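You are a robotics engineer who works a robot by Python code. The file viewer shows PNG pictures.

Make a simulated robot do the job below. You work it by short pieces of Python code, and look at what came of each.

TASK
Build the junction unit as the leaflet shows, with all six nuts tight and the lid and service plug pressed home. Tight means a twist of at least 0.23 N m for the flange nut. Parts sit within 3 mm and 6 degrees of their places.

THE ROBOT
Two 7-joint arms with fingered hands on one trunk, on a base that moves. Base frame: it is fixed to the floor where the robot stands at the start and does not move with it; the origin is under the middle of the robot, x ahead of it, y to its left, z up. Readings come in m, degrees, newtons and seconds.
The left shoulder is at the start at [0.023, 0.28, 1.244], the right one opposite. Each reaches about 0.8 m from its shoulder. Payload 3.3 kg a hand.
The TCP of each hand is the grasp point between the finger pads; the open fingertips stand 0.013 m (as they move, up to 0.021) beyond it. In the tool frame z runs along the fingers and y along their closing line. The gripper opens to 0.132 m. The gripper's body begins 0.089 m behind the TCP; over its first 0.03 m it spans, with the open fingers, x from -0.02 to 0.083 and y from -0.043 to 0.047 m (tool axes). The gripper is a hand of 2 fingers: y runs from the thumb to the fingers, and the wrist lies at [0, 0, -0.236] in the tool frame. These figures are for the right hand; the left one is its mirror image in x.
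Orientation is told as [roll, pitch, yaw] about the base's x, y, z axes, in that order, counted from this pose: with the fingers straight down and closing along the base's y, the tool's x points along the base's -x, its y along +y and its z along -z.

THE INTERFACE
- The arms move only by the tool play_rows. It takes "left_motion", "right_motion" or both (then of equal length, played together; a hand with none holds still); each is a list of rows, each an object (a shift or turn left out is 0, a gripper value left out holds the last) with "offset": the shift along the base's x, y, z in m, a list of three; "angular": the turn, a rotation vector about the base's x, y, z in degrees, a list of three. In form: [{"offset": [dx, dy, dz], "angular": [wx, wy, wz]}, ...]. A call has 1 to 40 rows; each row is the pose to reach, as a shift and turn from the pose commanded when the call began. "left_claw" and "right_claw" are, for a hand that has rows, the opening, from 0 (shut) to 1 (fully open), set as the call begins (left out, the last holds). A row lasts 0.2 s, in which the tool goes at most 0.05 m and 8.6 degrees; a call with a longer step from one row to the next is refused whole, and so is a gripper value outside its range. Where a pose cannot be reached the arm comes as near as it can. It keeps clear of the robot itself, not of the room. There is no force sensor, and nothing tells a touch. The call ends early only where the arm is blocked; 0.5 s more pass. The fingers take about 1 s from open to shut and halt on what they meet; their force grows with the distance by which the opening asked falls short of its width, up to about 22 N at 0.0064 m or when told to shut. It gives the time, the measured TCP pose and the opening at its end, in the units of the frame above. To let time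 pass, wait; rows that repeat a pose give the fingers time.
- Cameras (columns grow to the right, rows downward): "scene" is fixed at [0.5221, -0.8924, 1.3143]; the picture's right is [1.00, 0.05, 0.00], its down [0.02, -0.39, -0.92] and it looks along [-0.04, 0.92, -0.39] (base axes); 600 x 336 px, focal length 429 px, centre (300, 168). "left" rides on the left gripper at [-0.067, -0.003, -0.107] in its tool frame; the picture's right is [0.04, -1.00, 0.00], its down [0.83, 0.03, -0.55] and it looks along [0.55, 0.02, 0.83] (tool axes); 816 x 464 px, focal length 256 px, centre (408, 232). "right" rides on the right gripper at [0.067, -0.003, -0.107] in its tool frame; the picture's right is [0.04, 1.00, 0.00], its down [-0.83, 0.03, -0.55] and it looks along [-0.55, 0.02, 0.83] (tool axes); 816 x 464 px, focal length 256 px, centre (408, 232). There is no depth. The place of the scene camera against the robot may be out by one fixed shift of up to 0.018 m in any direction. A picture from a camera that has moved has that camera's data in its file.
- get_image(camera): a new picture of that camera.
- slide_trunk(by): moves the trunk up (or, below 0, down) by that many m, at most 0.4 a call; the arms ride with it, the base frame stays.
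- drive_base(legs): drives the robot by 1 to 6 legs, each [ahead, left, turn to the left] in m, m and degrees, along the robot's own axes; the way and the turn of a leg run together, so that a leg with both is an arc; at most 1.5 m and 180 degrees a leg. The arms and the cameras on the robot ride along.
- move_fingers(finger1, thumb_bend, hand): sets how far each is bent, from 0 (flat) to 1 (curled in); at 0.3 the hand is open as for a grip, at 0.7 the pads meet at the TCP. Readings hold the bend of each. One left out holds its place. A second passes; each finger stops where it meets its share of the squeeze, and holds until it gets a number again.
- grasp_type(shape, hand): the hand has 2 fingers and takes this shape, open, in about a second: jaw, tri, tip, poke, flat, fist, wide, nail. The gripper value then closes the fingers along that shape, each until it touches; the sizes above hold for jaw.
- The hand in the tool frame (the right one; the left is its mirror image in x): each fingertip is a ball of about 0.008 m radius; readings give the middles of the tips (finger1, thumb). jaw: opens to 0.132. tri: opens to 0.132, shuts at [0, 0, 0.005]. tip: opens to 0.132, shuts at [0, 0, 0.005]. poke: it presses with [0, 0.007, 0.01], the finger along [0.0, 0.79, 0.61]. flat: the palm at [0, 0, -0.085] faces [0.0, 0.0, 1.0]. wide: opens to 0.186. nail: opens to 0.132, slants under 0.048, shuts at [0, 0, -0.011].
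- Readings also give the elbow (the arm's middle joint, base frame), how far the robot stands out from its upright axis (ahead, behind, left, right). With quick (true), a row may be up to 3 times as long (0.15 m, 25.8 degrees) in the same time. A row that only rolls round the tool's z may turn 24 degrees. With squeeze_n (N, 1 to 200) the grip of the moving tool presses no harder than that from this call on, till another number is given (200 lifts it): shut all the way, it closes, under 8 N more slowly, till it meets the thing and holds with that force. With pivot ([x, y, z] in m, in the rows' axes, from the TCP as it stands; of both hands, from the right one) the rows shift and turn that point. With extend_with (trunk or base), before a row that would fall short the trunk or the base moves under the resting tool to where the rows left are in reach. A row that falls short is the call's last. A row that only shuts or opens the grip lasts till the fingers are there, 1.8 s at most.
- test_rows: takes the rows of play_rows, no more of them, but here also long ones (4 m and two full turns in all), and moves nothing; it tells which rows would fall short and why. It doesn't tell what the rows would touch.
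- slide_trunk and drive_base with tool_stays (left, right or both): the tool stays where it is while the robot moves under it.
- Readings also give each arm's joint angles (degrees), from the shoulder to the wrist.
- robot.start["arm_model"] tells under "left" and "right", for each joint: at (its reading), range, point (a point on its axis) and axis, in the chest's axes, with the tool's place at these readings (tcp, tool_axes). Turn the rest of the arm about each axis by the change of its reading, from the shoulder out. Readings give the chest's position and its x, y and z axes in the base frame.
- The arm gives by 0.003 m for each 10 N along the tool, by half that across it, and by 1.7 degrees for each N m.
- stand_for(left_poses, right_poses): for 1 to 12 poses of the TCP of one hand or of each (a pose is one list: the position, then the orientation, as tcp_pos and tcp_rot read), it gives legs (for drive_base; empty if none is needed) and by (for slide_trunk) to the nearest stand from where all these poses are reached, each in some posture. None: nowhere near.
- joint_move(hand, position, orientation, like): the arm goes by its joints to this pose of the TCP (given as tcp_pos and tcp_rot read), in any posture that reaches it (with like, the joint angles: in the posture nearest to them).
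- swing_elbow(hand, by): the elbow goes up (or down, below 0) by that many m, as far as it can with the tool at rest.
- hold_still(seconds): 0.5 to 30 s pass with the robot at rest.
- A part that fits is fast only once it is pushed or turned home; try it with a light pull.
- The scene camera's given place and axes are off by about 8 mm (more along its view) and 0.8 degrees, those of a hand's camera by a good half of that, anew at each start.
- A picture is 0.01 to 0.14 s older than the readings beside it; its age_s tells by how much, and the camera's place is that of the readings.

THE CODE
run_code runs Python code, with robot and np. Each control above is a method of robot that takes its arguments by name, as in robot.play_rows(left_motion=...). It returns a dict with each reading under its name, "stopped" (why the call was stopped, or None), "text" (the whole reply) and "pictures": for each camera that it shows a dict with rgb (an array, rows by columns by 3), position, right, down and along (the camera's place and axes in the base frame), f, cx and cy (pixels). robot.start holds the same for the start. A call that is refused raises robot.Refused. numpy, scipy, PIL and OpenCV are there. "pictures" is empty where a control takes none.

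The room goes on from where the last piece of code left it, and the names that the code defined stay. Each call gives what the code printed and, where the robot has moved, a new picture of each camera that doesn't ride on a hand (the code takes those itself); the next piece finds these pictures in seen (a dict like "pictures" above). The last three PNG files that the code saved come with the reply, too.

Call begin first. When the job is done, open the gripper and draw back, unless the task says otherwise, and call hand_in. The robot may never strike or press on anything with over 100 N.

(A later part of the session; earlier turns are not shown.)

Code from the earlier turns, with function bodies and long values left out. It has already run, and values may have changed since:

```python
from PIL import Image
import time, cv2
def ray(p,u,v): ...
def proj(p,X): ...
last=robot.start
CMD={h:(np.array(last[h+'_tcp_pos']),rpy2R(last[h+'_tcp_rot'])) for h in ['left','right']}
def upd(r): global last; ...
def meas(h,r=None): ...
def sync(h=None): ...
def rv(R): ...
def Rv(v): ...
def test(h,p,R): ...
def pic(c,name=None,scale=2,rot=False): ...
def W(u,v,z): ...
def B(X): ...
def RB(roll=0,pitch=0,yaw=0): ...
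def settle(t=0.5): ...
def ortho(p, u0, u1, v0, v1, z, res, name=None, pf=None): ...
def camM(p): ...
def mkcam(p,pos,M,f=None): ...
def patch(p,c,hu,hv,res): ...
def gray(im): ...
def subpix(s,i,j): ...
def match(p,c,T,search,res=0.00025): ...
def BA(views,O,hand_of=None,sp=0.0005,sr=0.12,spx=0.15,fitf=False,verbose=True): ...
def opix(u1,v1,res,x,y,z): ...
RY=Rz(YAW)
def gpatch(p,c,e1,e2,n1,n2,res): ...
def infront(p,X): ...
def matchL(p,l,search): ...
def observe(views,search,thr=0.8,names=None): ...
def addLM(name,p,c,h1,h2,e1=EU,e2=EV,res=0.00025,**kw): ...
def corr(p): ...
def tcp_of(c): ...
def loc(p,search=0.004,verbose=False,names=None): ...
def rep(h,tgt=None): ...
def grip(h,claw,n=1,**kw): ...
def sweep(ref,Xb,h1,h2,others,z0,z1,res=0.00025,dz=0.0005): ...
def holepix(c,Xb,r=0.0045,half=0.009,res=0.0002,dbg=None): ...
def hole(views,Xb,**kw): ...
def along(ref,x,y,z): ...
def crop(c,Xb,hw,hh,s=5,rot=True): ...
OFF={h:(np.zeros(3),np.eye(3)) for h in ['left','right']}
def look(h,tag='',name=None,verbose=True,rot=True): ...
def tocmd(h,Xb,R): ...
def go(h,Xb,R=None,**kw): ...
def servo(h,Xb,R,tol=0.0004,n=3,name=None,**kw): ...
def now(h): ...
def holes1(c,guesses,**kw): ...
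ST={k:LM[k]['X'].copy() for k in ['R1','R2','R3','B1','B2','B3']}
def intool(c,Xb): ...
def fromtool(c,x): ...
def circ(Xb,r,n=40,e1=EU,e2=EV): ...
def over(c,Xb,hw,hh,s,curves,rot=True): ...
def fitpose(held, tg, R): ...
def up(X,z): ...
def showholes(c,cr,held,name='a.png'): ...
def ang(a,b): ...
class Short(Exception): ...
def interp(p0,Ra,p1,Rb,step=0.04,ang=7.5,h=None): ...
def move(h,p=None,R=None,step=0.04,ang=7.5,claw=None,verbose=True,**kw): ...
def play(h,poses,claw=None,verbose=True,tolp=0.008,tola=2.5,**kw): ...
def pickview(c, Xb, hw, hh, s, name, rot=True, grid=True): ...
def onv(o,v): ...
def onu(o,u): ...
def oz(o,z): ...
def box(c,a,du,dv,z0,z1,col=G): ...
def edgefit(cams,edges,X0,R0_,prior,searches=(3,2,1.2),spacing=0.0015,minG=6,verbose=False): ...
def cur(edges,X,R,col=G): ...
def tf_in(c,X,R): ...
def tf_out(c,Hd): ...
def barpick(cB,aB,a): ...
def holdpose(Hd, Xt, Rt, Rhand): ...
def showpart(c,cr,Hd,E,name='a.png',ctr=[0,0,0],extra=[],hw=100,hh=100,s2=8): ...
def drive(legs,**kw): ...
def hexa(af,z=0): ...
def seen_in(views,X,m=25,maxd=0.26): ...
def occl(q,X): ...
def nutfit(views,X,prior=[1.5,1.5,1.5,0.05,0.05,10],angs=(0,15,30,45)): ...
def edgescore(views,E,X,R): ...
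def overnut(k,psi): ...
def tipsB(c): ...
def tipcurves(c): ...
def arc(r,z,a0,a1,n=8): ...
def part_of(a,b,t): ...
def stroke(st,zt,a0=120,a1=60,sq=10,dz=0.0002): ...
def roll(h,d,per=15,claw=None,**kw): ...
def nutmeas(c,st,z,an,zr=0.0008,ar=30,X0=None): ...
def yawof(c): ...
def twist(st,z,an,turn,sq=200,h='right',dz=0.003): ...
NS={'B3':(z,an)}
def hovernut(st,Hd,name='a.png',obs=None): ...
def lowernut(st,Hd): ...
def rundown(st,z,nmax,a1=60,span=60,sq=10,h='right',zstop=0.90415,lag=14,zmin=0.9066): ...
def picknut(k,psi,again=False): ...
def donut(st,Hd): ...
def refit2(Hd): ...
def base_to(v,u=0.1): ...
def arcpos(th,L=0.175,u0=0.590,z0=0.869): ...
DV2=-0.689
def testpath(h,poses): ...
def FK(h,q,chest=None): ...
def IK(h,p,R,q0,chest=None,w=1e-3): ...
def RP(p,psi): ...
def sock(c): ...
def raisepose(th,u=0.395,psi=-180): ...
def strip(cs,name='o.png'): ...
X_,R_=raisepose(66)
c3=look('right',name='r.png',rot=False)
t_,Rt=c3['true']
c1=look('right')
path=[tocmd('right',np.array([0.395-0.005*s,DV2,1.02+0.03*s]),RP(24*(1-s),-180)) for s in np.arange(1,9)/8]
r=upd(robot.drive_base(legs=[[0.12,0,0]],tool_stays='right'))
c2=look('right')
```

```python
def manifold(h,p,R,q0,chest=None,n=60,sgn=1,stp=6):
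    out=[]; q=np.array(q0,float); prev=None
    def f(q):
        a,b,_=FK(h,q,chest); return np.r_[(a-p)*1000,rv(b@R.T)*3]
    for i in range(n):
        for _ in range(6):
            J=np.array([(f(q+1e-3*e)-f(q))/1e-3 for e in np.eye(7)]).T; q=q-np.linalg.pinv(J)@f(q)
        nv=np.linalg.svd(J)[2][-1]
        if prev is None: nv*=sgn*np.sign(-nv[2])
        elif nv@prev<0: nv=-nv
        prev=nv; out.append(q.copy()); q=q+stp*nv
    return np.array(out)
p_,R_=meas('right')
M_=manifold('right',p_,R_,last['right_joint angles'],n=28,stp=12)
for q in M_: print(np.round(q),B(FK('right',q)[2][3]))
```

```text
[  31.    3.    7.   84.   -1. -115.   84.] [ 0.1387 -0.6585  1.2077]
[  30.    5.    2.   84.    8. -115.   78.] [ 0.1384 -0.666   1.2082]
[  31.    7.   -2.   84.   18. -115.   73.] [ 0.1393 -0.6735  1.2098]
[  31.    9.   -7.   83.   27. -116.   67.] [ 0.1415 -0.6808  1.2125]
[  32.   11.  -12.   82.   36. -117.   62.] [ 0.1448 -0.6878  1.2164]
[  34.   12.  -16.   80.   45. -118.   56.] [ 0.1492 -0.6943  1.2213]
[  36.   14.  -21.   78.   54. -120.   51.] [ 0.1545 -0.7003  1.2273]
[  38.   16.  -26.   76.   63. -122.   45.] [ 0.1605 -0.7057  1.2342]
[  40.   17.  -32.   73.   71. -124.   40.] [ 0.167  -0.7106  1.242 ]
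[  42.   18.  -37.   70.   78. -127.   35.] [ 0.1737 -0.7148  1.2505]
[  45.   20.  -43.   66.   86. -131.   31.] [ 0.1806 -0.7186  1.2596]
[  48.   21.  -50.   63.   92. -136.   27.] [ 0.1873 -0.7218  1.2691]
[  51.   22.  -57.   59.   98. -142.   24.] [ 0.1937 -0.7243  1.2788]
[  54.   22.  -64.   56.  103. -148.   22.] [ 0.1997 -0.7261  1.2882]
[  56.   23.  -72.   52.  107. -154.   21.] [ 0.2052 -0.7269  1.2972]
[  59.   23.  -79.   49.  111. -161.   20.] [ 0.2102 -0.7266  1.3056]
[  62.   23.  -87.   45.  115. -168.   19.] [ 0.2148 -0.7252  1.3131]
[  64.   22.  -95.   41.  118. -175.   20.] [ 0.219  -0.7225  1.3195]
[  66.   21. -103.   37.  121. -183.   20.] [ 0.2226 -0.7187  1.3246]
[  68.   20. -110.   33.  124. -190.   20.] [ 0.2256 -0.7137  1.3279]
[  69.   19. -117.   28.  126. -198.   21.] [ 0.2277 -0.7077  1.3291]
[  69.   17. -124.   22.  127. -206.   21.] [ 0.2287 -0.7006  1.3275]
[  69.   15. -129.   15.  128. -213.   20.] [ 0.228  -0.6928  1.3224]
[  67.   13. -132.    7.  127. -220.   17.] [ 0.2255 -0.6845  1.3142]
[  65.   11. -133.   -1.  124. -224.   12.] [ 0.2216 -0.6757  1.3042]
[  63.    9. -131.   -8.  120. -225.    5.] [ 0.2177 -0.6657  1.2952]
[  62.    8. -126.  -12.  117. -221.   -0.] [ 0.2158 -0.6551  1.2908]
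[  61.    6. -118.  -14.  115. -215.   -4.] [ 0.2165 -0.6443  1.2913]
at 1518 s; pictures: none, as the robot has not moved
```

```python
r=upd(robot.slide_trunk(by=0.033)); print(r['stopped'],r['trunk travel left (down, up)'],B(r['right_tcp_pos'])); settle(); sync()
go('right',np.array([0.455,DV2,1.095]),RB(0,0,180),step=0.02)
test('right',W(0.465,DV2,1.12),RB(0,0,180))
go('right',np.array([0.465,DV2,1.115]),RB(0,0,180),step=0.02)
c2=look('right')
drive([[0.04,0.39,0]])
c3=look('right',name='r.png',rot=False); strip([c1,c2,c3]); print(last['text'])
```

```text
None [-0.759, 0.002] [ 0.3935 -0.6862  1.0927]
every row is in reach
right fingertips at the last pose, as now bent (base frame): [[0.721, -0.445, 1.114], [0.704, -0.41, 1.115]]
 look right n 7 B [ 0.4647 -0.6888  1.1135] rpy [   0.22   -0.05 -179.82] off [-0.3  0.2 -1.5] [-0.22  0.05  0.18] open 0.0251 J [46.6, 4.9, -0.7, 61.2, 12.0, -107.9, 75.8]
drive None base [-0.0224  0.0249] 25.5
 look right n 14 B [ 0.5018 -0.3011  1.1134] rpy [   0.18   -0.06 -179.88] off [ 0.4  0.2 -0. ] [ 0.02 -0.04  0.02] open 0.0251 J [46.6, 4.9, -0.7, 61.2, 12.0, -107.9, 75.8]
t: 1526.3
left_tcp_pos: [0.261, 0.2883, 1.2739]
left_tcp_rot: [0.0, -0.2, 135.6]
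left_opening: 0.1314
left_shape: jaw
left_bend: [0.3, 0.31]
left_fingertips: [[0.0001, 0.0739, 0.0046], [0.0002, -0.0755, 0.0042]]
left_joint angles: [113.2, 11.3, -98.8, 95.6, -83.9, 22.0, 13.7]
left_elbow: [0.1011, 0.4214, 1.5864]
right_tcp_pos: [0.5817, -0.0612, 1.1133]
right_tcp_rot: [0.2, -0.1, -154.9]
right_opening: 0.0251
right_shape: jaw
right_bend: [0.64, 0.62]
right_fingertips: [[0.0001, 0.0189, 0.0049], [-0.0002, -0.0197, 0.004]]
right_joint angles: [46.6, 4.9, -0.7, 61.2, 12.0, -107.9, 75.8]
right_elbow: [0.3302, -0.1545, 1.3003]
trunk travel left (down, up): [-0.757, 0.004]
robot x, y, heading: [-0.0308, 0.0131, 25.5]
stands out: [0.609, 0.312, 0.364, 0.391]
chest position: [-0.0216, 0.0176, 1.475]
chest axes: [[0.903, 0.4297, -0.004], [-0.4297, 0.903, 0.0007], [0.0039, 0.0011, 1.0]]
at 1526 s; pictures: scene, r.png, o.png
```

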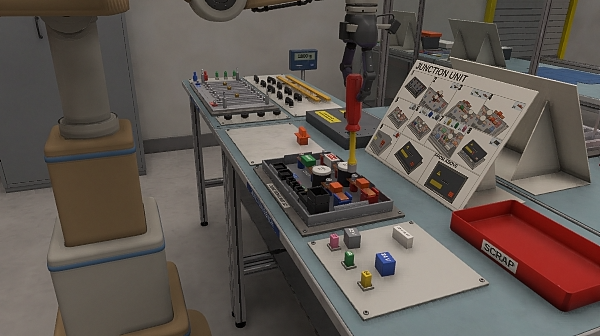

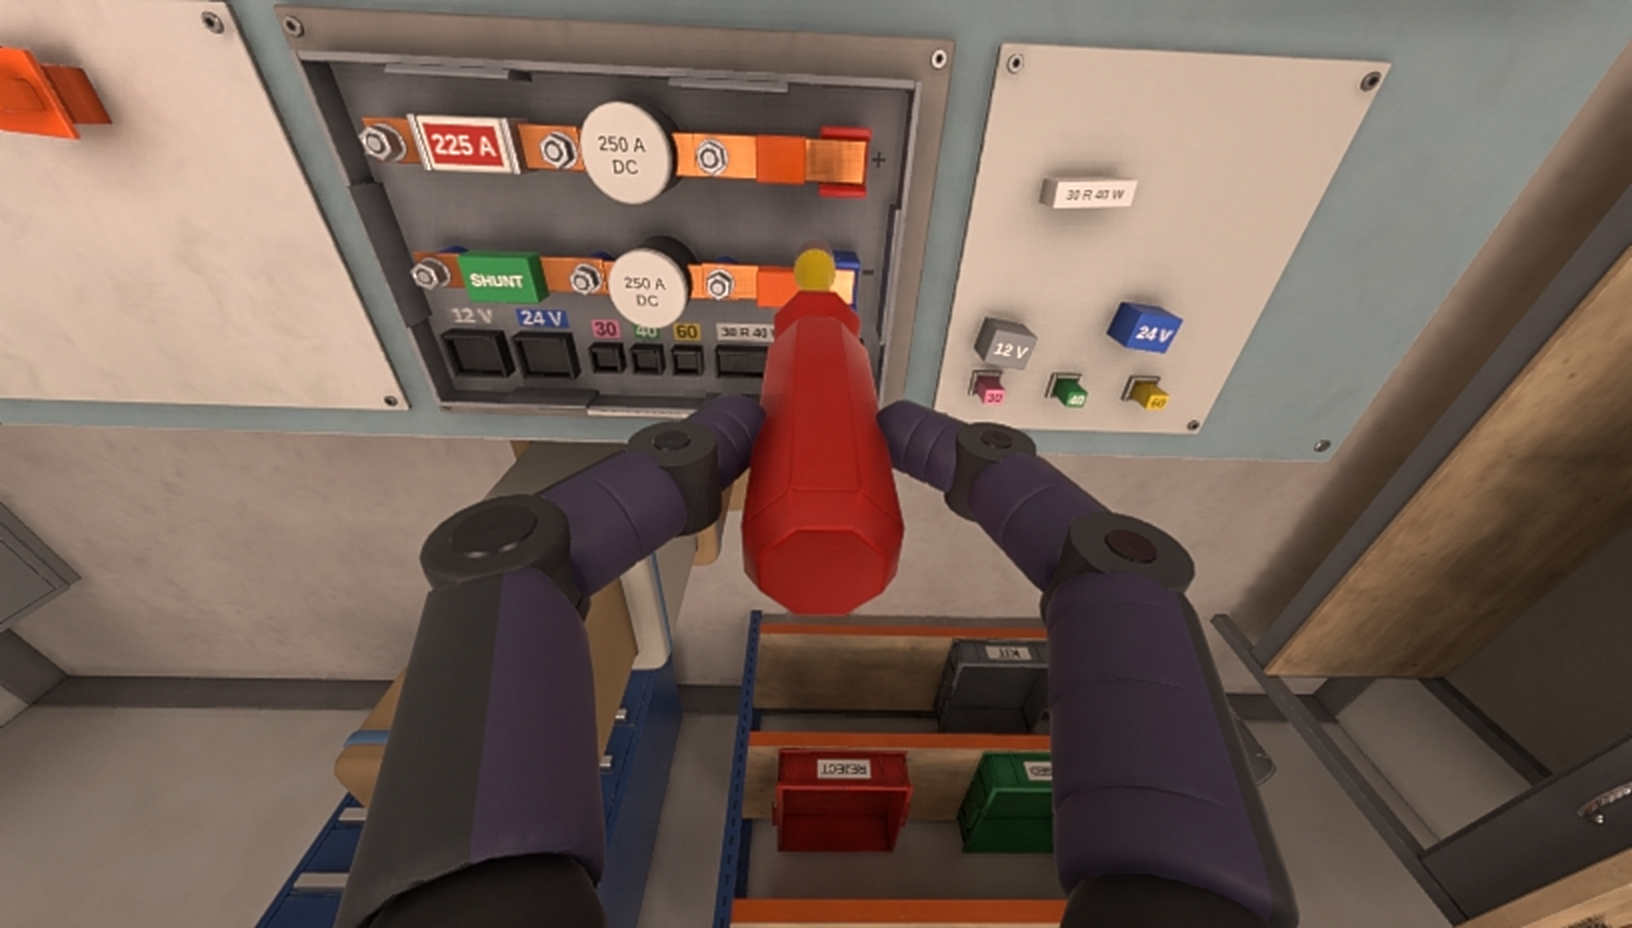

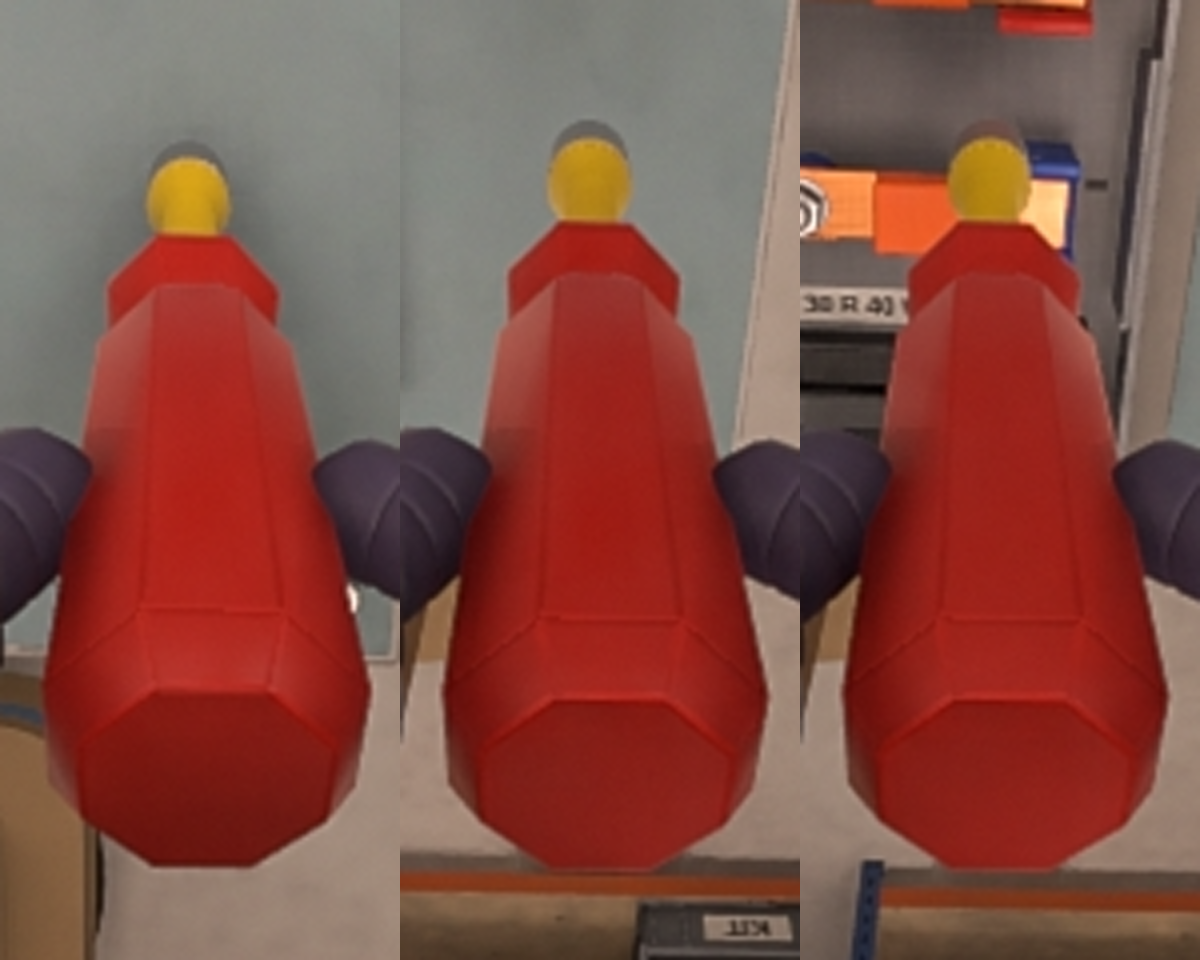

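```python
bx=B([*last['robot x, y, heading'][:2],0]); print(bx, list(ST.keys()), NS)
for du,dv in [(0.456,-0.07),(0.47,-0.10),(0.48,-0.14)]:
    print(du,dv); testpath('right',[(W(bx[0]+du,bx[1]+dv,z),RB(0,0,180)) for z in (1.10,1.06)])
    q,e=IK('right',W(bx[0]+du,bx[1]+dv,1.095),RB(0,0,180),np.array(last['right_joint angles']),w=0.02); print(np.round(q),e)
def obspose(Xn,az,tilt,d):
    # left tool z points at Xn, coming from azimuth az (bench, direction from nut to hand), tilt from the vertical; camera under the axis
    a=np.radians(az); t=np.radians(tilt); out=np.array([np.cos(a)*np.sin(t),np.sin(a)*np.sin(t),np.cos(t)])
    z=-out; x=np.array([-np.cos(a)*np.cos(t),-np.sin(a)*np.cos(t),np.sin(t)]); y=np.cross(z,x)
    return np.array(Xn)+out*d, RY@np.c_[x,y,z]
Xn=np.array([bx[0]+0.47,bx[1]-0.10,0.905])
for az,tilt,d in [(135,40,0.11),(125,40,0.12),(135,45,0.14)]:
    X_,R_=obspose(Xn,az,tilt,d); print(X_); test('left',W(*X_),R_)
```

```text
[-0.0224  0.0249  0.    ] ['R1', 'R2', 'R3', 'B1', 'B2', 'B3'] {'B3': (0.9036, 54.5), 'R3': (0.9039, 66.0), 'B2': (0.904, 70.0), 'R2': (0.904, 66.0), 'R1': (0.9036, 66.5), 'B1': (0.904, 66.5)}
0.456 -0.07
right hand would fall short: row 1, 2 (row 1: the arm would meet the robot's body; short by 0.038 m and 0.0 degrees; the last pose is in reach with the trunk moved by -0.1 m; with extend_with the robot looks for a place from which the rows are in reach)
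right fingertips at the last pose, as now bent (base frame): [[0.419, 0.126, 1.055], [0.403, 0.161, 1.056]]
[  40.  -15.  -28.   66.   22. -108.  100.] 0.008475992192700529
0.47 -0.1
right hand would fall short: row 1, 2 (row 1: the arm would meet the robot's body; short by 0.007 m and 0.0 degrees; another posture of the arm reaches the last pose; with extend_with the robot looks for a place from which the rows are in reach)
right fingertips at the last pose, as now bent (base frame): [[0.444, 0.105, 1.055], [0.428, 0.14, 1.056]]
[  40.  -13.  -24.   66.   21. -108.   97.] 0.007430473801196038
0.48 -0.14
every row is in reach
right fingertips at the last pose, as now bent (base frame): [[0.47, 0.073, 1.055], [0.454, 0.108, 1.056]]
[  40.   -9.  -20.   68.   19. -109.   94.] 0.006566260981902476
[ 0.3976 -0.0251  0.9893]
every row is in reach
left fingertips at the last pose, as now bent (base frame): [[0.348, 0.074, 0.985], [0.398, 0.214, 0.986]]
[ 0.4034 -0.0119  0.9969]
every row is in reach
left fingertips at the last pose, as now bent (base frame): [[0.336, 0.093, 0.992], [0.41, 0.222, 0.993]]
[ 0.3776 -0.0051  1.004 ]
every row is in reach
left fingertips at the last pose, as now bent (base frame): [[0.322, 0.083, 1.0], [0.372, 0.224, 1.001]]
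at 1526 s; pictures: scene
```

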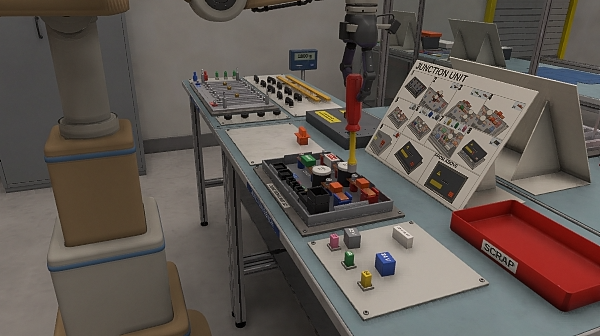

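```python
REL=np.array([0.49,-0.16])
go('right',np.array([bx[0]+REL[0],bx[1]+REL[1],1.10]),RB(0,0,180),step=0.02)
base_to(ST['B3'][1]-REL[1],ST['B3'][0]-REL[0])
cR=look('right')
X_,R_=obspose(up(ST['B3'],0.905),130,42,0.125); test('left',W(*X_),R_)
go('left',X_+[-0.03,0.03,0.04],R_,step=0.03); go('left',X_,R_,step=0.02)
cL=look('left',name='l.png'); cR=look('right',name='r.png',rot=False); pic('scene','s.png',2);
```

```text
drive None base [-0.0054 -0.0847] 25.6
 look right n 11 B [ 0.4781 -0.2463  1.1001] rpy [  -0.09    0.1  -179.82] off [0.4 0.4 0.5] [-0.01 -0.1   0.08] open 0.0251 J [40.9, -7.4, -18.4, 68.3, 19.5, -109.9, 90.5]
every row is in reach
left fingertips at the last pose, as now bent (base frame): [[0.433, -0.055, 0.995], [0.496, 0.08, 0.996]]
 look left n 10 B [ 0.425  -0.183   0.9999] rpy [ -0.12  41.78 129.92] off [ 0.3 -3.5  1.6] [ 0.3   0.16 -0.01] open 0.1314 J [64.3, -5.6, -117.9, 64.8, -14.2, -24.8, 7.8]
 look right n 10 B [ 0.478  -0.2469  1.1   ] rpy [  -0.13    0.11 -179.82] off [ 0.3 -0.2  0.4] [ 0.03 -0.11  0.08] open 0.0251 J [40.8, -7.4, -18.3, 68.1, 19.5, -109.8, 90.5]
at 1538 s; pictures: scene, l.png, r.png, s.png
```

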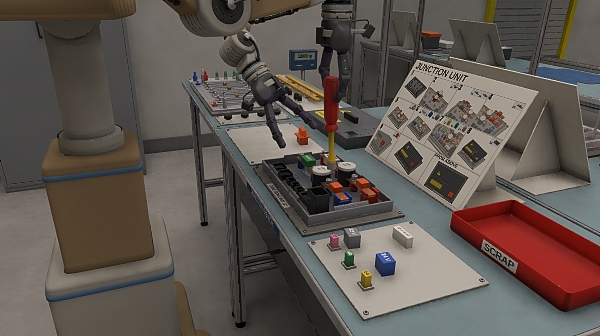

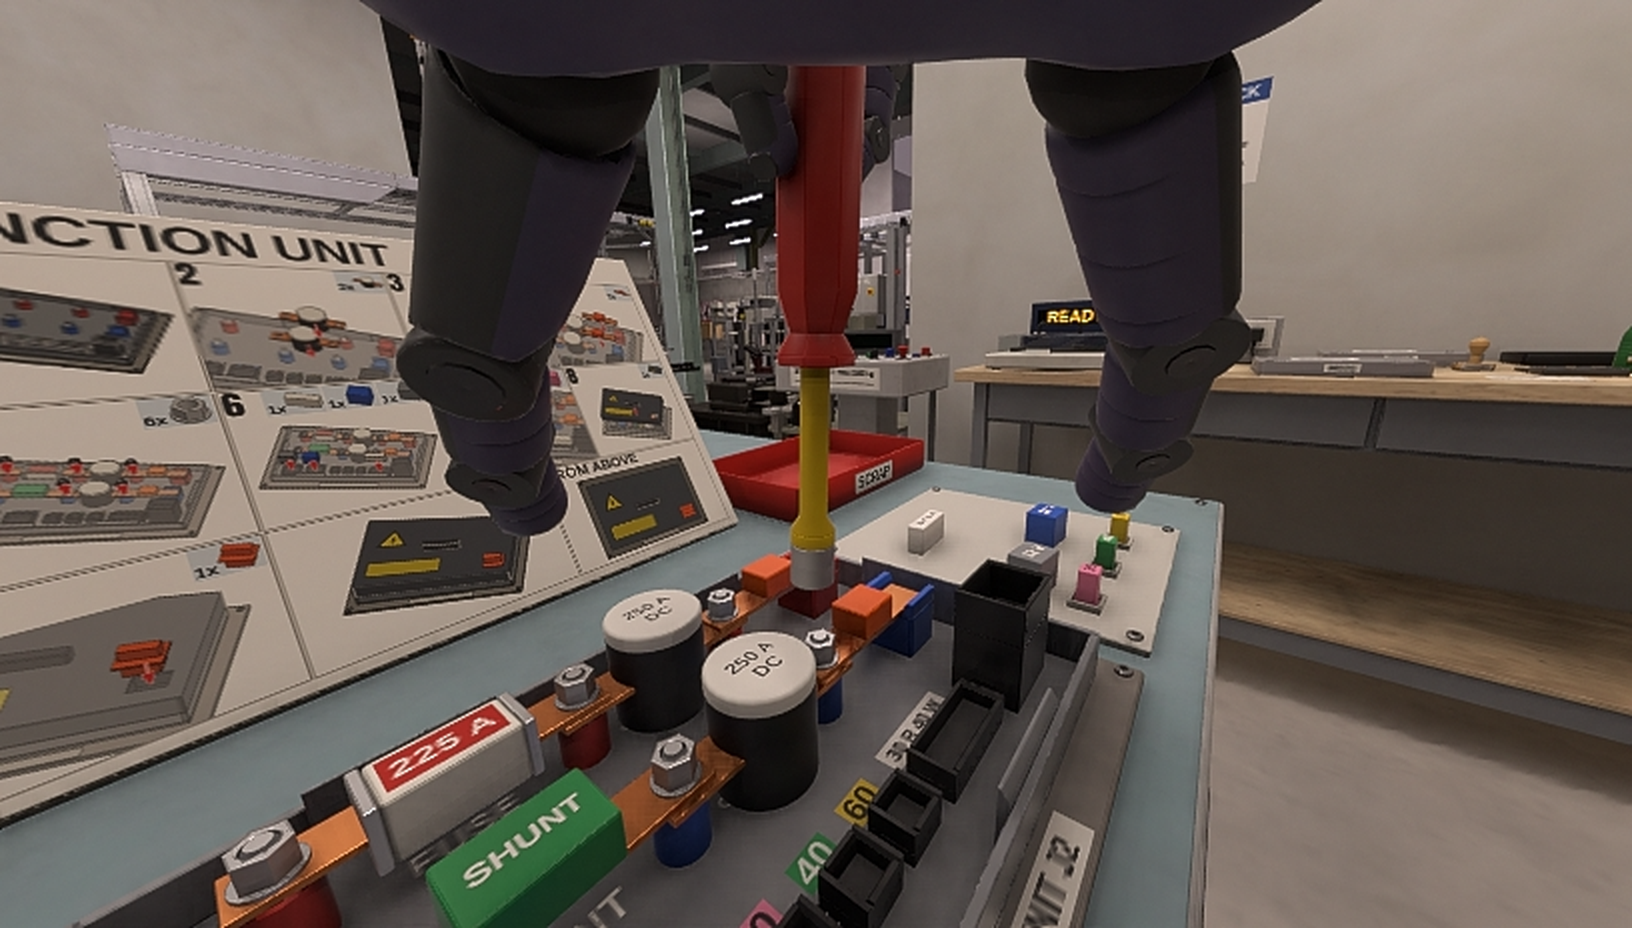

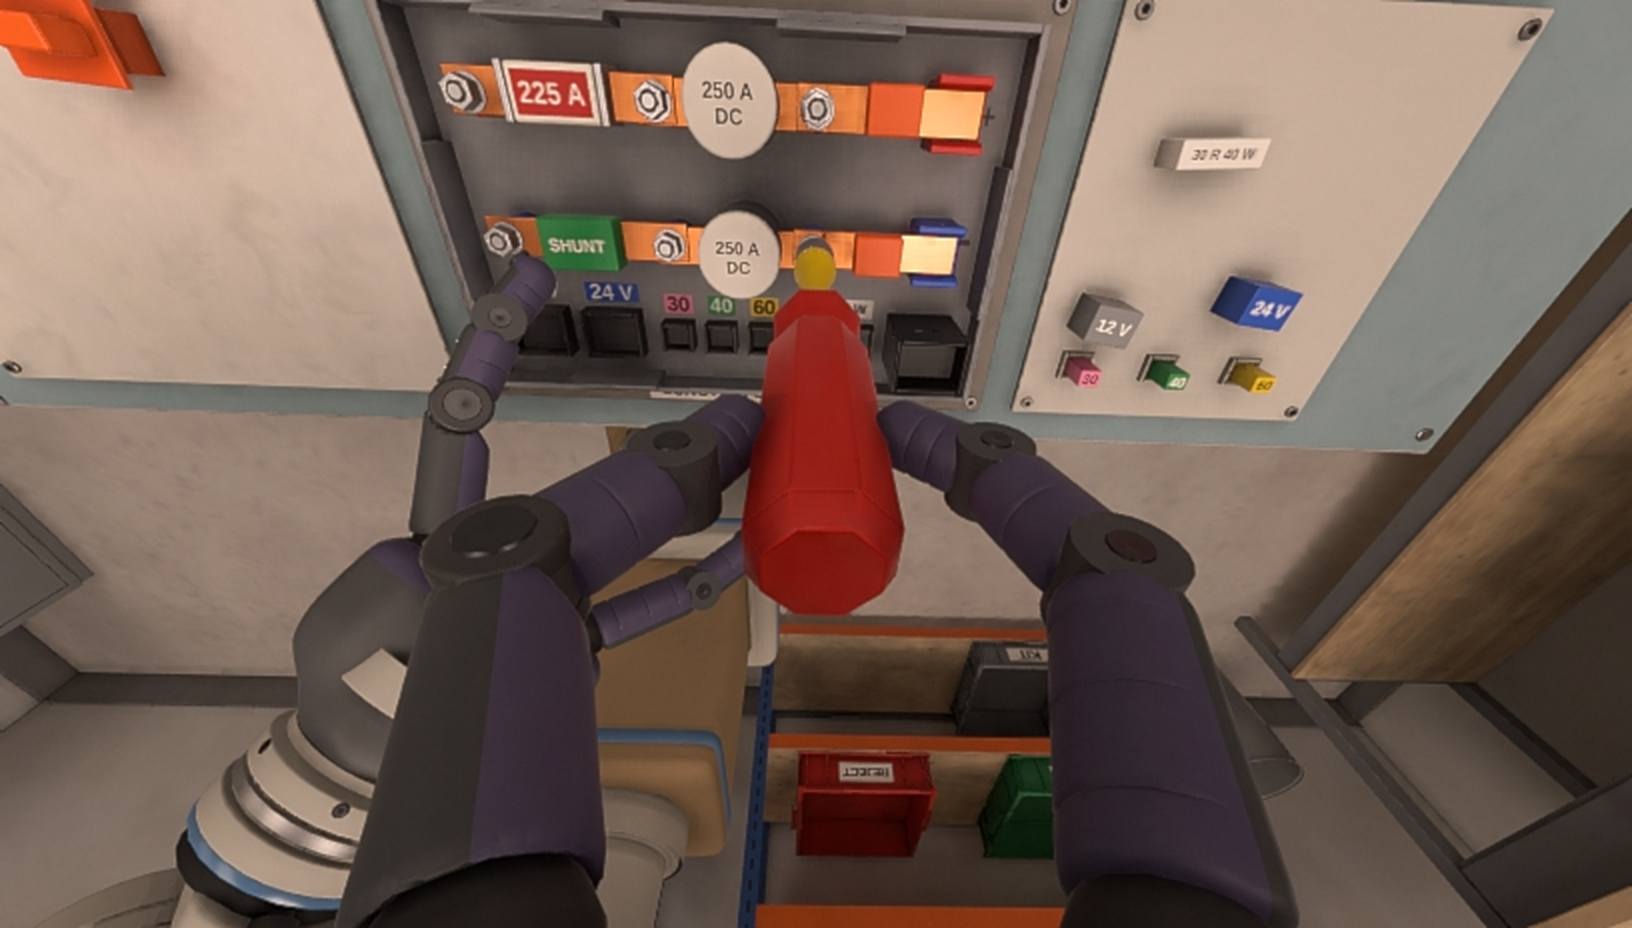

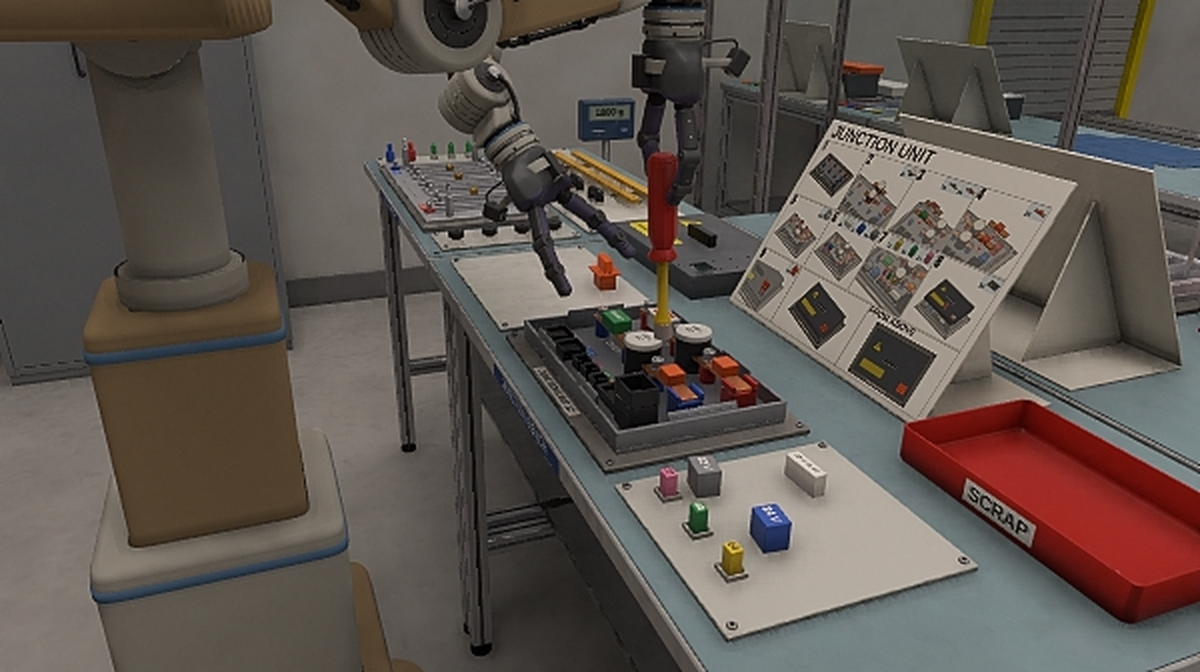

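```python
def sideview(c,Xc,h0,h1,hw,res):
    d=B(c['position'])-Xc; d[2]=0; d/=np.linalg.norm(d); e=np.cross([0,0,1],d)
    hs=h1-(np.arange(int((h1-h0)/res))+.5)*res; ws=-hw+(np.arange(int(2*hw/res))+.5)*res
    Gd=Xc+ws[None,:,None]*e+hs[:,None,None]*np.array([0,0,1.]); uv=proj(c,Gd@RY.T).astype(np.float32)-0.5
    return cv2.remap(c['rgb'],uv[...,0],uv[...,1],cv2.INTER_CUBIC)
X0=fromtool(cR,[0.004,-0.0015,0.166]); print(X0)
im=sideview(cL,X0,-0.04,0.16,0.03,0.0002).copy()
for k in range(0,1000,50): cv2.line(im,(0,k),(20,k),(0,255,0),1); cv2.putText(im,str(160-k//5),(22,k+4),0,0.4,(0,255,0),1)
cv2.line(im,(150,0),(150,1000),(0,255,255),1)
im2=cv2.resize(cR['rgb'][100:200,370:445],None,fx=10,fy=10,interpolation=cv2.INTER_CUBIC)
Image.fromarray(np.hstack([im[:1000],im2])).save('o.png')
```

```text
[ 0.4823 -0.245   0.934 ]
at 1538 s; pictures: o.png
```

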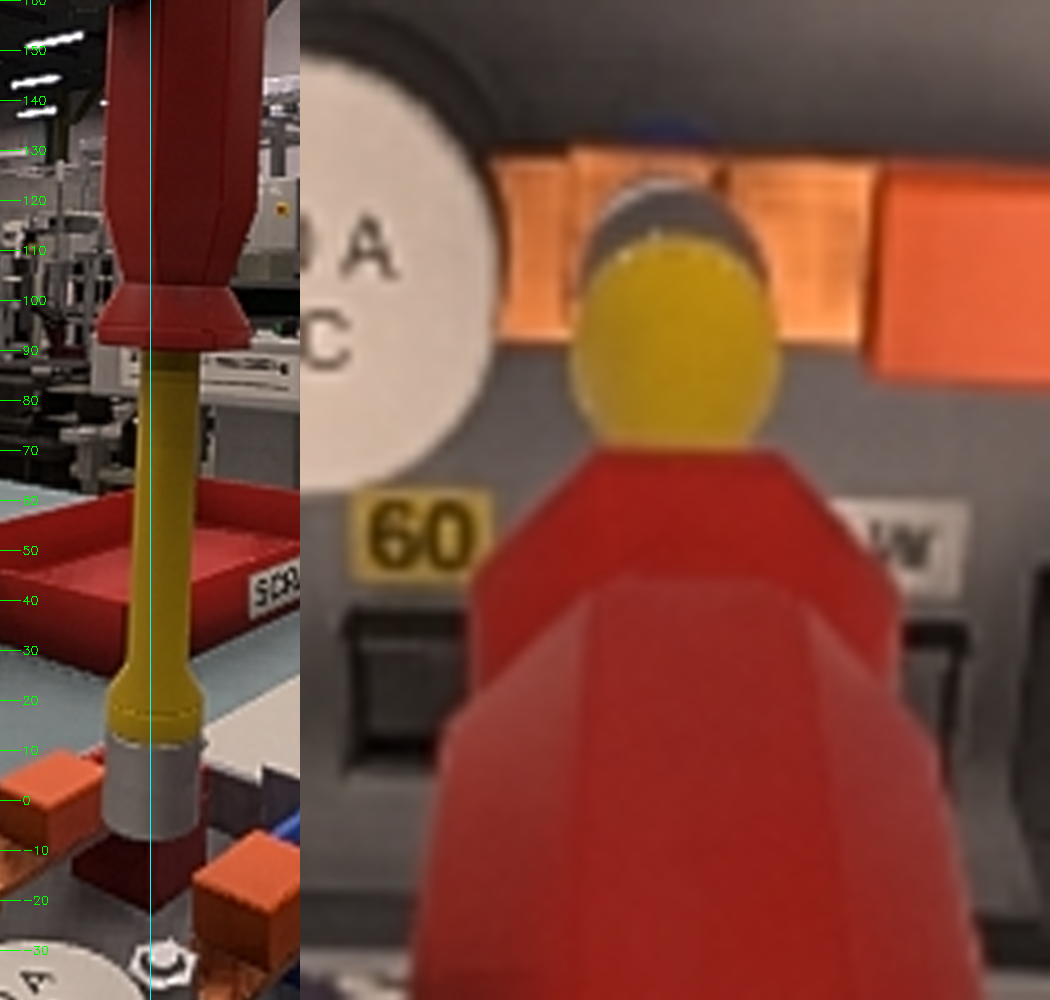

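```python
DP=dict(rs=0.0096,hs=0.0185,ry=0.0099,hy=0.024,rsh=0.0058,hc=0.095,rc=0.0152,ht=0.0975,h1=0.125,h2=0.200,rh=0.0152,he=0.208,re=0.0118)
def octv(r,h): a=np.radians(22.5+45*np.arange(9)); return np.c_[r*np.cos(a),r*np.sin(a),np.full(9,h)]
def drvE(c,X,R,P=DP,low=True):
    d=R.T@(B(c['position'])-X); az=np.arctan2(d[1],d[0]); e=np.array([-np.sin(az),np.cos(az),0]); f=np.array([np.cos(az),np.sin(az),0]); Z=np.array([0,0,1.])
    def rim(r,h,a): t=np.radians(np.linspace(-a,a,13))[:,None]; return r*(np.cos(t)*f+np.sin(t)*e)+h*Z
    Ed=[]
    if c['hand']=='left':
        if low: Ed+=[rim(P['rs'],0,75)]
        Ed+=[rim(P['ry'],P['hs'],70)]
        for s in (1,-1):
            Ed+=[np.array([s*e*P['rs']+0.002*Z,s*e*P['rs']+0.017*Z]),np.array([s*e*P['rsh']+0.037*Z,s*e*P['rsh']+0.09*Z])]
            v=octv(P['rh'],0)[:8]; k=np.argmax(s*v@e); Ed+=[np.array([v[k]+0.127*Z,v[k]+0.16*Z])]
    else:
        if low: Ed+=[rim(P['rs'],0,70)]
        Ed+=[rim(P['ry'],P['hs'],85)]
        v=octv(1,0)[:8]; o=np.argsort(v@e); side=[o[0],o[-1]]
        vis=[k for k in range(8) if v[k]@f>0.1]; vis.sort(key=lambda k:v[k]@e)
        Ed+=[np.array([v[k]*P['rc']+P['hc']*Z for k in vis])]
        for k in (vis[0],vis[-1]): Ed+=[np.array([v[k]*P['rh']+P['h1']*Z,v[k]*P['rh']+0.158*Z]),np.array([v[k]*P['rh']+0.185*Z,v[k]*P['rh']+P['h2']*Z])]
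        Ed+=[octv(P['re'],P['he'])]
    return Ed
def drvfit(cams,X,R,prior=(3,3,3,2,2,3),searches=(3,2,1.2),low=True,verbose=False):
    return edgefit(cams,lambda k:drvE(cams[k],X,R,low=low),X,R,prior,searches=searches,spacing=0.001,minG=5,verbose=verbose)
def drvshow(cams,X,R,name='o.png'):
    ims=[]
    for c in cams:
        if c['hand']=='left': ims.append(over(c,X+R@[0,0,0.075],50,125,4,cur(drvE(c,X,R),X,R)))
        else: ims.append(over(c,X+R@[0,0,0.165],55,100,5,cur(drvE(c,X,R),X,R),rot=False))
    Image.fromarray(np.hstack(ims)).save(name)
Xd=fromtool(cR,[0.004,-0.0015,0.170]); Rd=Rv(np.array([0.5,-1.4,0]))
Xd,Rd=drvfit([cL,cR],Xd,Rd,verbose=True); Xd,Rd=drvfit([cL,cR],Xd,Rd,verbose=True)
print(Xd,rv(Rd),intool(cR,Xd),intool(cR,Xd+Rd@[0,0,0.165])); drvshow([cL,cR],Xd,Rd)
```

```text
edgefit dx [-0.01 -0.74  0.84 -0.12 -0.93 -0.28] n 408 / 487 med 0.34
 edgefit dx [ 0.01 -0.02 -0.   -0.01 -0.   -0.08] n 413 / 487 med 0.34
[ 0.4823 -0.2457  0.9308] [ 0.365  -2.3384 -0.3574] [ 0.004  -0.0007  0.1692] [-0.0024 -0.0001  0.0043]
at 1538 s; pictures: o.png
```

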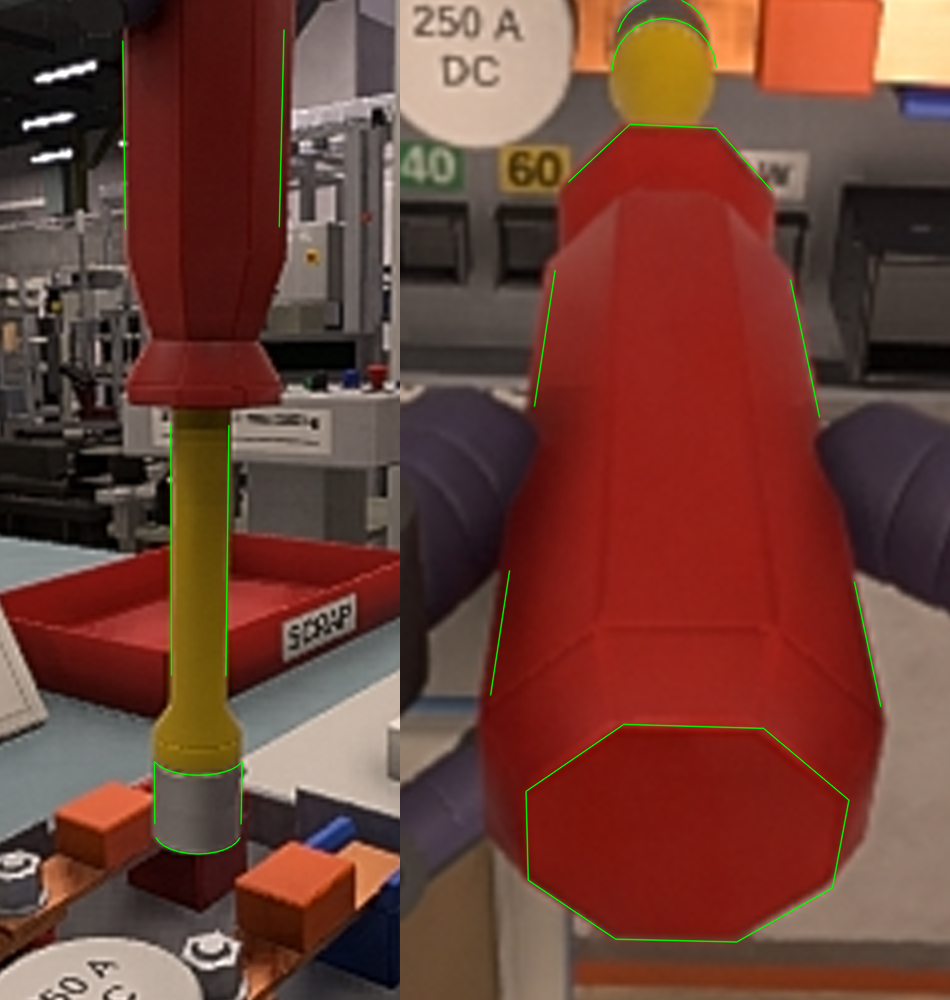

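```python
DP['rh']=0.0158; DP['re']=0.0119
Xd,Rd=drvfit([cL,cR],Xd,Rd,verbose=True)
def setHD(c,X,R):
    global HD
    t,Rt=c['true']; HD=(Rt.T@(W(*X)-t),Rt.T@RY@R)
def getD(c):
    t,Rt=c['true']; return B(t+Rt@HD[0]),RY.T@Rt@HD[1]
setHD(cR,Xd,Rd); print(HD)
Rtilt=RY@Rv(np.array([55.,0,0]))@RY.T@RB(0,0,180); print(RY.T@Rtilt)
XT=np.array([0.47,-0.34,1.14]); XS=XT+B(Rtilt@HD[0]); print(XS)
XL,RL=obspose(np.array([0.47,-0.235,0.905]),105,48,0.17); print(XL, XL+B(RL@[-0.067,0,-0.107]))
test('left',W(*XL),RL); test('right',W(*XT),Rtilt)
```

```text
edgefit dx [ 0.32 -0.1  -0.82 -0.15 -0.37  1.4 ] n 471 / 487 med 0.34
(array([ 0.0043, -0.0006,  0.17  ]), array([[ 0.9989, -0.0152, -0.0453],
       [-0.0151, -0.9999,  0.0023],
       [-0.0453, -0.0016, -0.999 ]]))
[[ 1.     -0.     -0.    ]
 [-0.     -0.5736  0.8192]
 [-0.     -0.8192 -0.5736]]
[ 0.4743 -0.2004  1.043 ]
[ 0.4373 -0.113   1.0188] [0.4051 0.0071 1.0406]
every row is in reach
left fingertips at the last pose, as now bent (base frame): [[0.391, 0.029, 1.016], [0.504, 0.125, 1.017]]
right hand would fall short: row 1 (row 1: joint 6 at its end (1 is at the shoulder); short by 0.049 m and 26.0 degrees; another posture of the arm reaches the last pose; with extend_with the robot looks for a place from which the rows are in reach)
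right fingertips at the last pose, as now bent (base frame): [[0.573, -0.115, 1.122], [0.563, -0.096, 1.155]]
at 1538 s; pictures: scene
```

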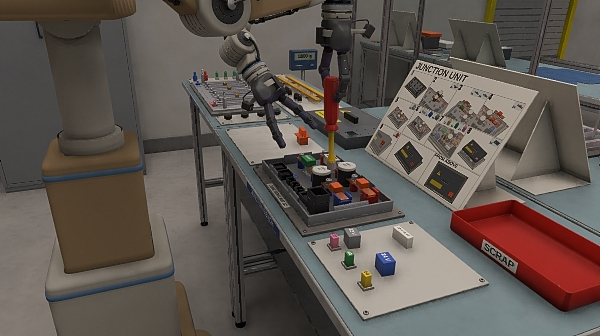

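```python
XR0=B(CMD['right'][0])
def tiltpath(XT,a,n=10): return [(W(*(XR0+(np.array(XT)-XR0)*s)),RY@Rv(np.array([a*s,0,0]))@RY.T@RB(0,0,180)) for s in np.arange(1,n+1)/n]
for XT,a in [((0.50,-0.27,1.11),55),((0.50,-0.25,1.10),50),((0.51,-0.28,1.12),55),((0.48,-0.24,1.09),55)]:
    print(XT,a); testpath('right',tiltpath(XT,a))
```

```text
(0.5, -0.27, 1.11) 55
every row is in reach
right fingertips at the last pose, as now bent (base frame): [[0.57, -0.039, 1.092], [0.561, -0.02, 1.125]]
(0.5, -0.25, 1.1) 50
every row is in reach
right fingertips at the last pose, as now bent (base frame): [[0.562, -0.023, 1.083], [0.552, -0.001, 1.114]]
(0.51, -0.28, 1.12) 55
every row is in reach
right fingertips at the last pose, as now bent (base frame): [[0.583, -0.044, 1.102], [0.574, -0.025, 1.135]]
(0.48, -0.24, 1.09) 55
every row is in reach
right fingertips at the last pose, as now bent (base frame): [[0.539, -0.021, 1.072], [0.53, -0.001, 1.105]]
at 1538 s; pictures: scene
```

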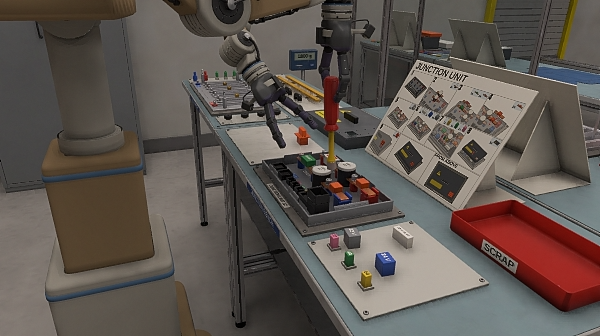

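```python
_,RL=obspose([0,0,0],102,45,0.1); XL=np.array([0.478,-0.088,0.988]); test('left',W(*XL),RL)
go('left',XL,RL,step=0.02)
tp=tiltpath((0.51,-0.28,1.12),55,n=14)
play('right',tp)
cL2=look('left',name='l.png'); cR2=look('right')
Xs_,Rs_=getD(cR2)
Image.fromarray(crop(cL2,Xs_,30,30,14)).save('o.png')
```

```text
every row is in reach
left fingertips at the last pose, as now bent (base frame): [[0.414, 0.072, 0.985], [0.533, 0.162, 0.986]]
right t 1543.8 B [ 0.5104 -0.2811  1.1202] rpy [ -55.1    0.  -179.9] err [ 0.4 -1.1  0.2] [0.1 0.  0.1] open 0.0251 J [57.7, -2.9, 55.5, 35.4, 13.2, -104.9, 52.7]
 look left n 9 B [ 0.4774 -0.0896  0.9873] rpy [ -0.06  45.24 102.27] off [-0.3 -5.1  1. ] [0.08 0.08 0.3 ] open 0.1314 J [64.3, 1.3, -126.6, 38.0, -2.4, 26.9, -14.6]
 look right n 9 B [ 0.5114 -0.2799  1.1198] rpy [-54.97  -0.14 179.91] off [ 1.4  0.1 -0.2] [-0.03  0.14 -0.09] open 0.0251 J [57.7, -3.0, 55.4, 35.3, 13.3, -104.8, 52.8]
at 1545 s; pictures: scene, l.png, o.png
```

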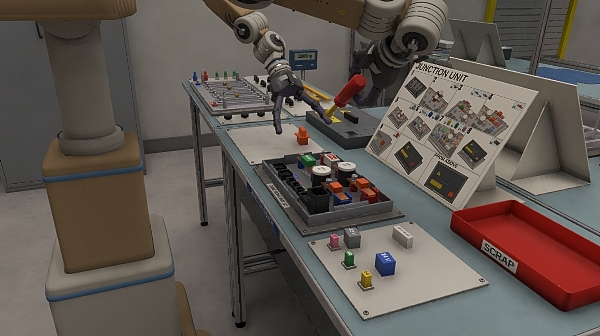

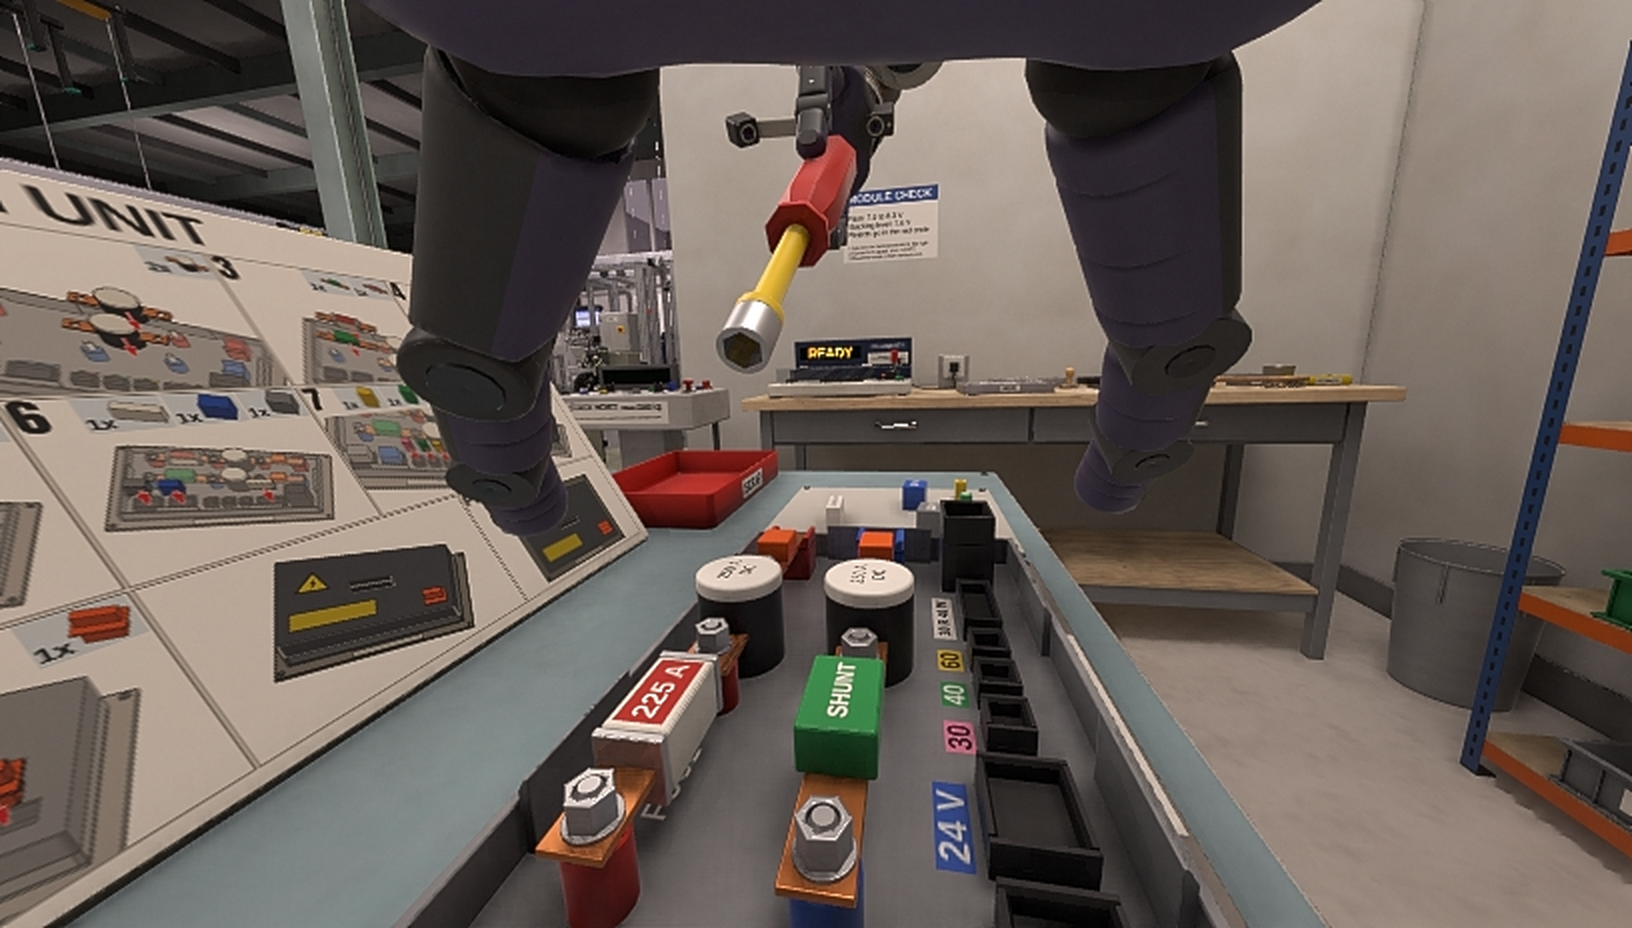

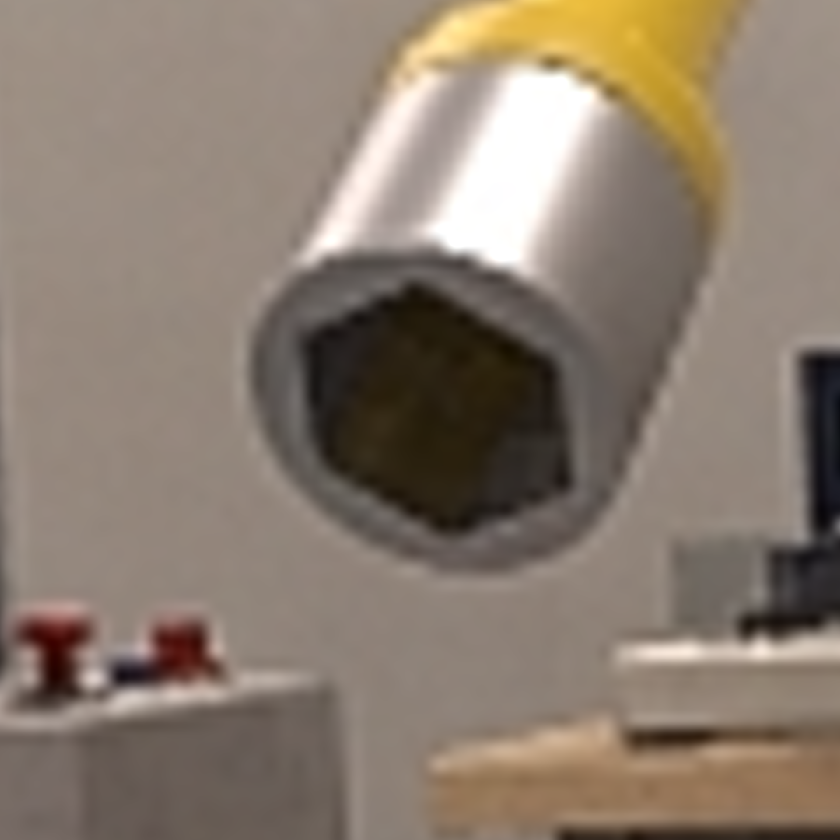

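```python
Xs_,Rs_=drvfit([cL2,cR2],*getD(cR2),verbose=True); print(intool(cR2,Xs_),intool(cR2,Xs_+Rs_@[0,0,0.165]))
w=proj(cL2,W(*getD(cR2)[0]))
Vx=[]
for px in [(415,280),(556,352),(574,482),(452,537),(316,468),(299,338)]:
    uv=w+30-np.array(px)/14-1/14*0
    o,d=ray(cL2,*uv); o=Rs_.T@(B(o)-Xs_); d=Rs_.T@B(d); Vx.append((o-d*o[2]/d[2])[:2])
Vx=np.array(Vx); ce=Vx.mean(0); print(ce*1000); print(np.linalg.norm(Vx-ce,axis=1)*1000,np.degrees(np.arctan2(*(Vx-ce).T[::-1])))
play('right',tp[::-1][1:]+[(W(*XR0),RB(0,0,180))])
X_,R_=obspose(up(ST['B3'],0.905),140,42,0.125); test('left',W(*X_),R_); go('left',X_,R_,step=0.02)
cL=look('left'); cR=look('right'); Xd,Rd=drvfit([cL,cR],*getD(cR),verbose=True); print(intool(cR,Xd),intool(cR,Xd+Rd@[0,0,0.165])); setHD(cR,Xd,Rd); drvshow([cL,cR],Xd,Rd)
```

```text
edgefit dx [-0.45 -0.65 -0.64 -0.19  1.47 -0.85] n 467 / 487 med 0.26
[0.0039 0.0003 0.1698] [-0.0032 -0.0001  0.005 ]
[-0.4115  1.254 ]
[7.5033 7.7786 7.6303 7.6336 7.9229 7.4264] [  97.197   155.8087 -145.0347  -81.8742  -23.4743   36.8524]
right t 1547.9 B [ 0.478  -0.2472  1.0999] rpy [  0.    0.1 180. ] err [ 0.3 -0.5  0.3] [-0.  -0.1  0. ] open 0.0251 J [41.2, -7.2, -19.7, 67.8, 22.5, -110.0, 88.8]
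every row is in reach
left fingertips at the last pose, as now bent (base frame): [[0.441, -0.073, 0.995], [0.479, 0.071, 0.996]]
 look left n 9 B [ 0.4131 -0.1896  0.9981] rpy [ -0.09  41.96 139.36] off [-1.5 -4.4  1.2] [ 0.16  0.06 -0.28] open 0.1314 J [59.4, -7.4, -112.6, 66.1, -16.4, -37.3, 10.4]
 look right n 11 B [ 0.4777 -0.2463  1.1002] rpy [  -0.21    0.02 -179.97] off [-0.   0.4  0.6] [ 0.21 -0.02  0.03] open 0.0251 J [41.2, -7.3, -19.4, 67.6, 22.5, -109.9, 88.6]
 edgefit dx [ 0.85 -0.31  0.71  0.09 -0.06 -3.17] n 460 / 487 med 0.37
[ 0.0052 -0.0003  0.1693] [-0.0025 -0.0001  0.0045]
at 1552 s; pictures: scene, o.png
```

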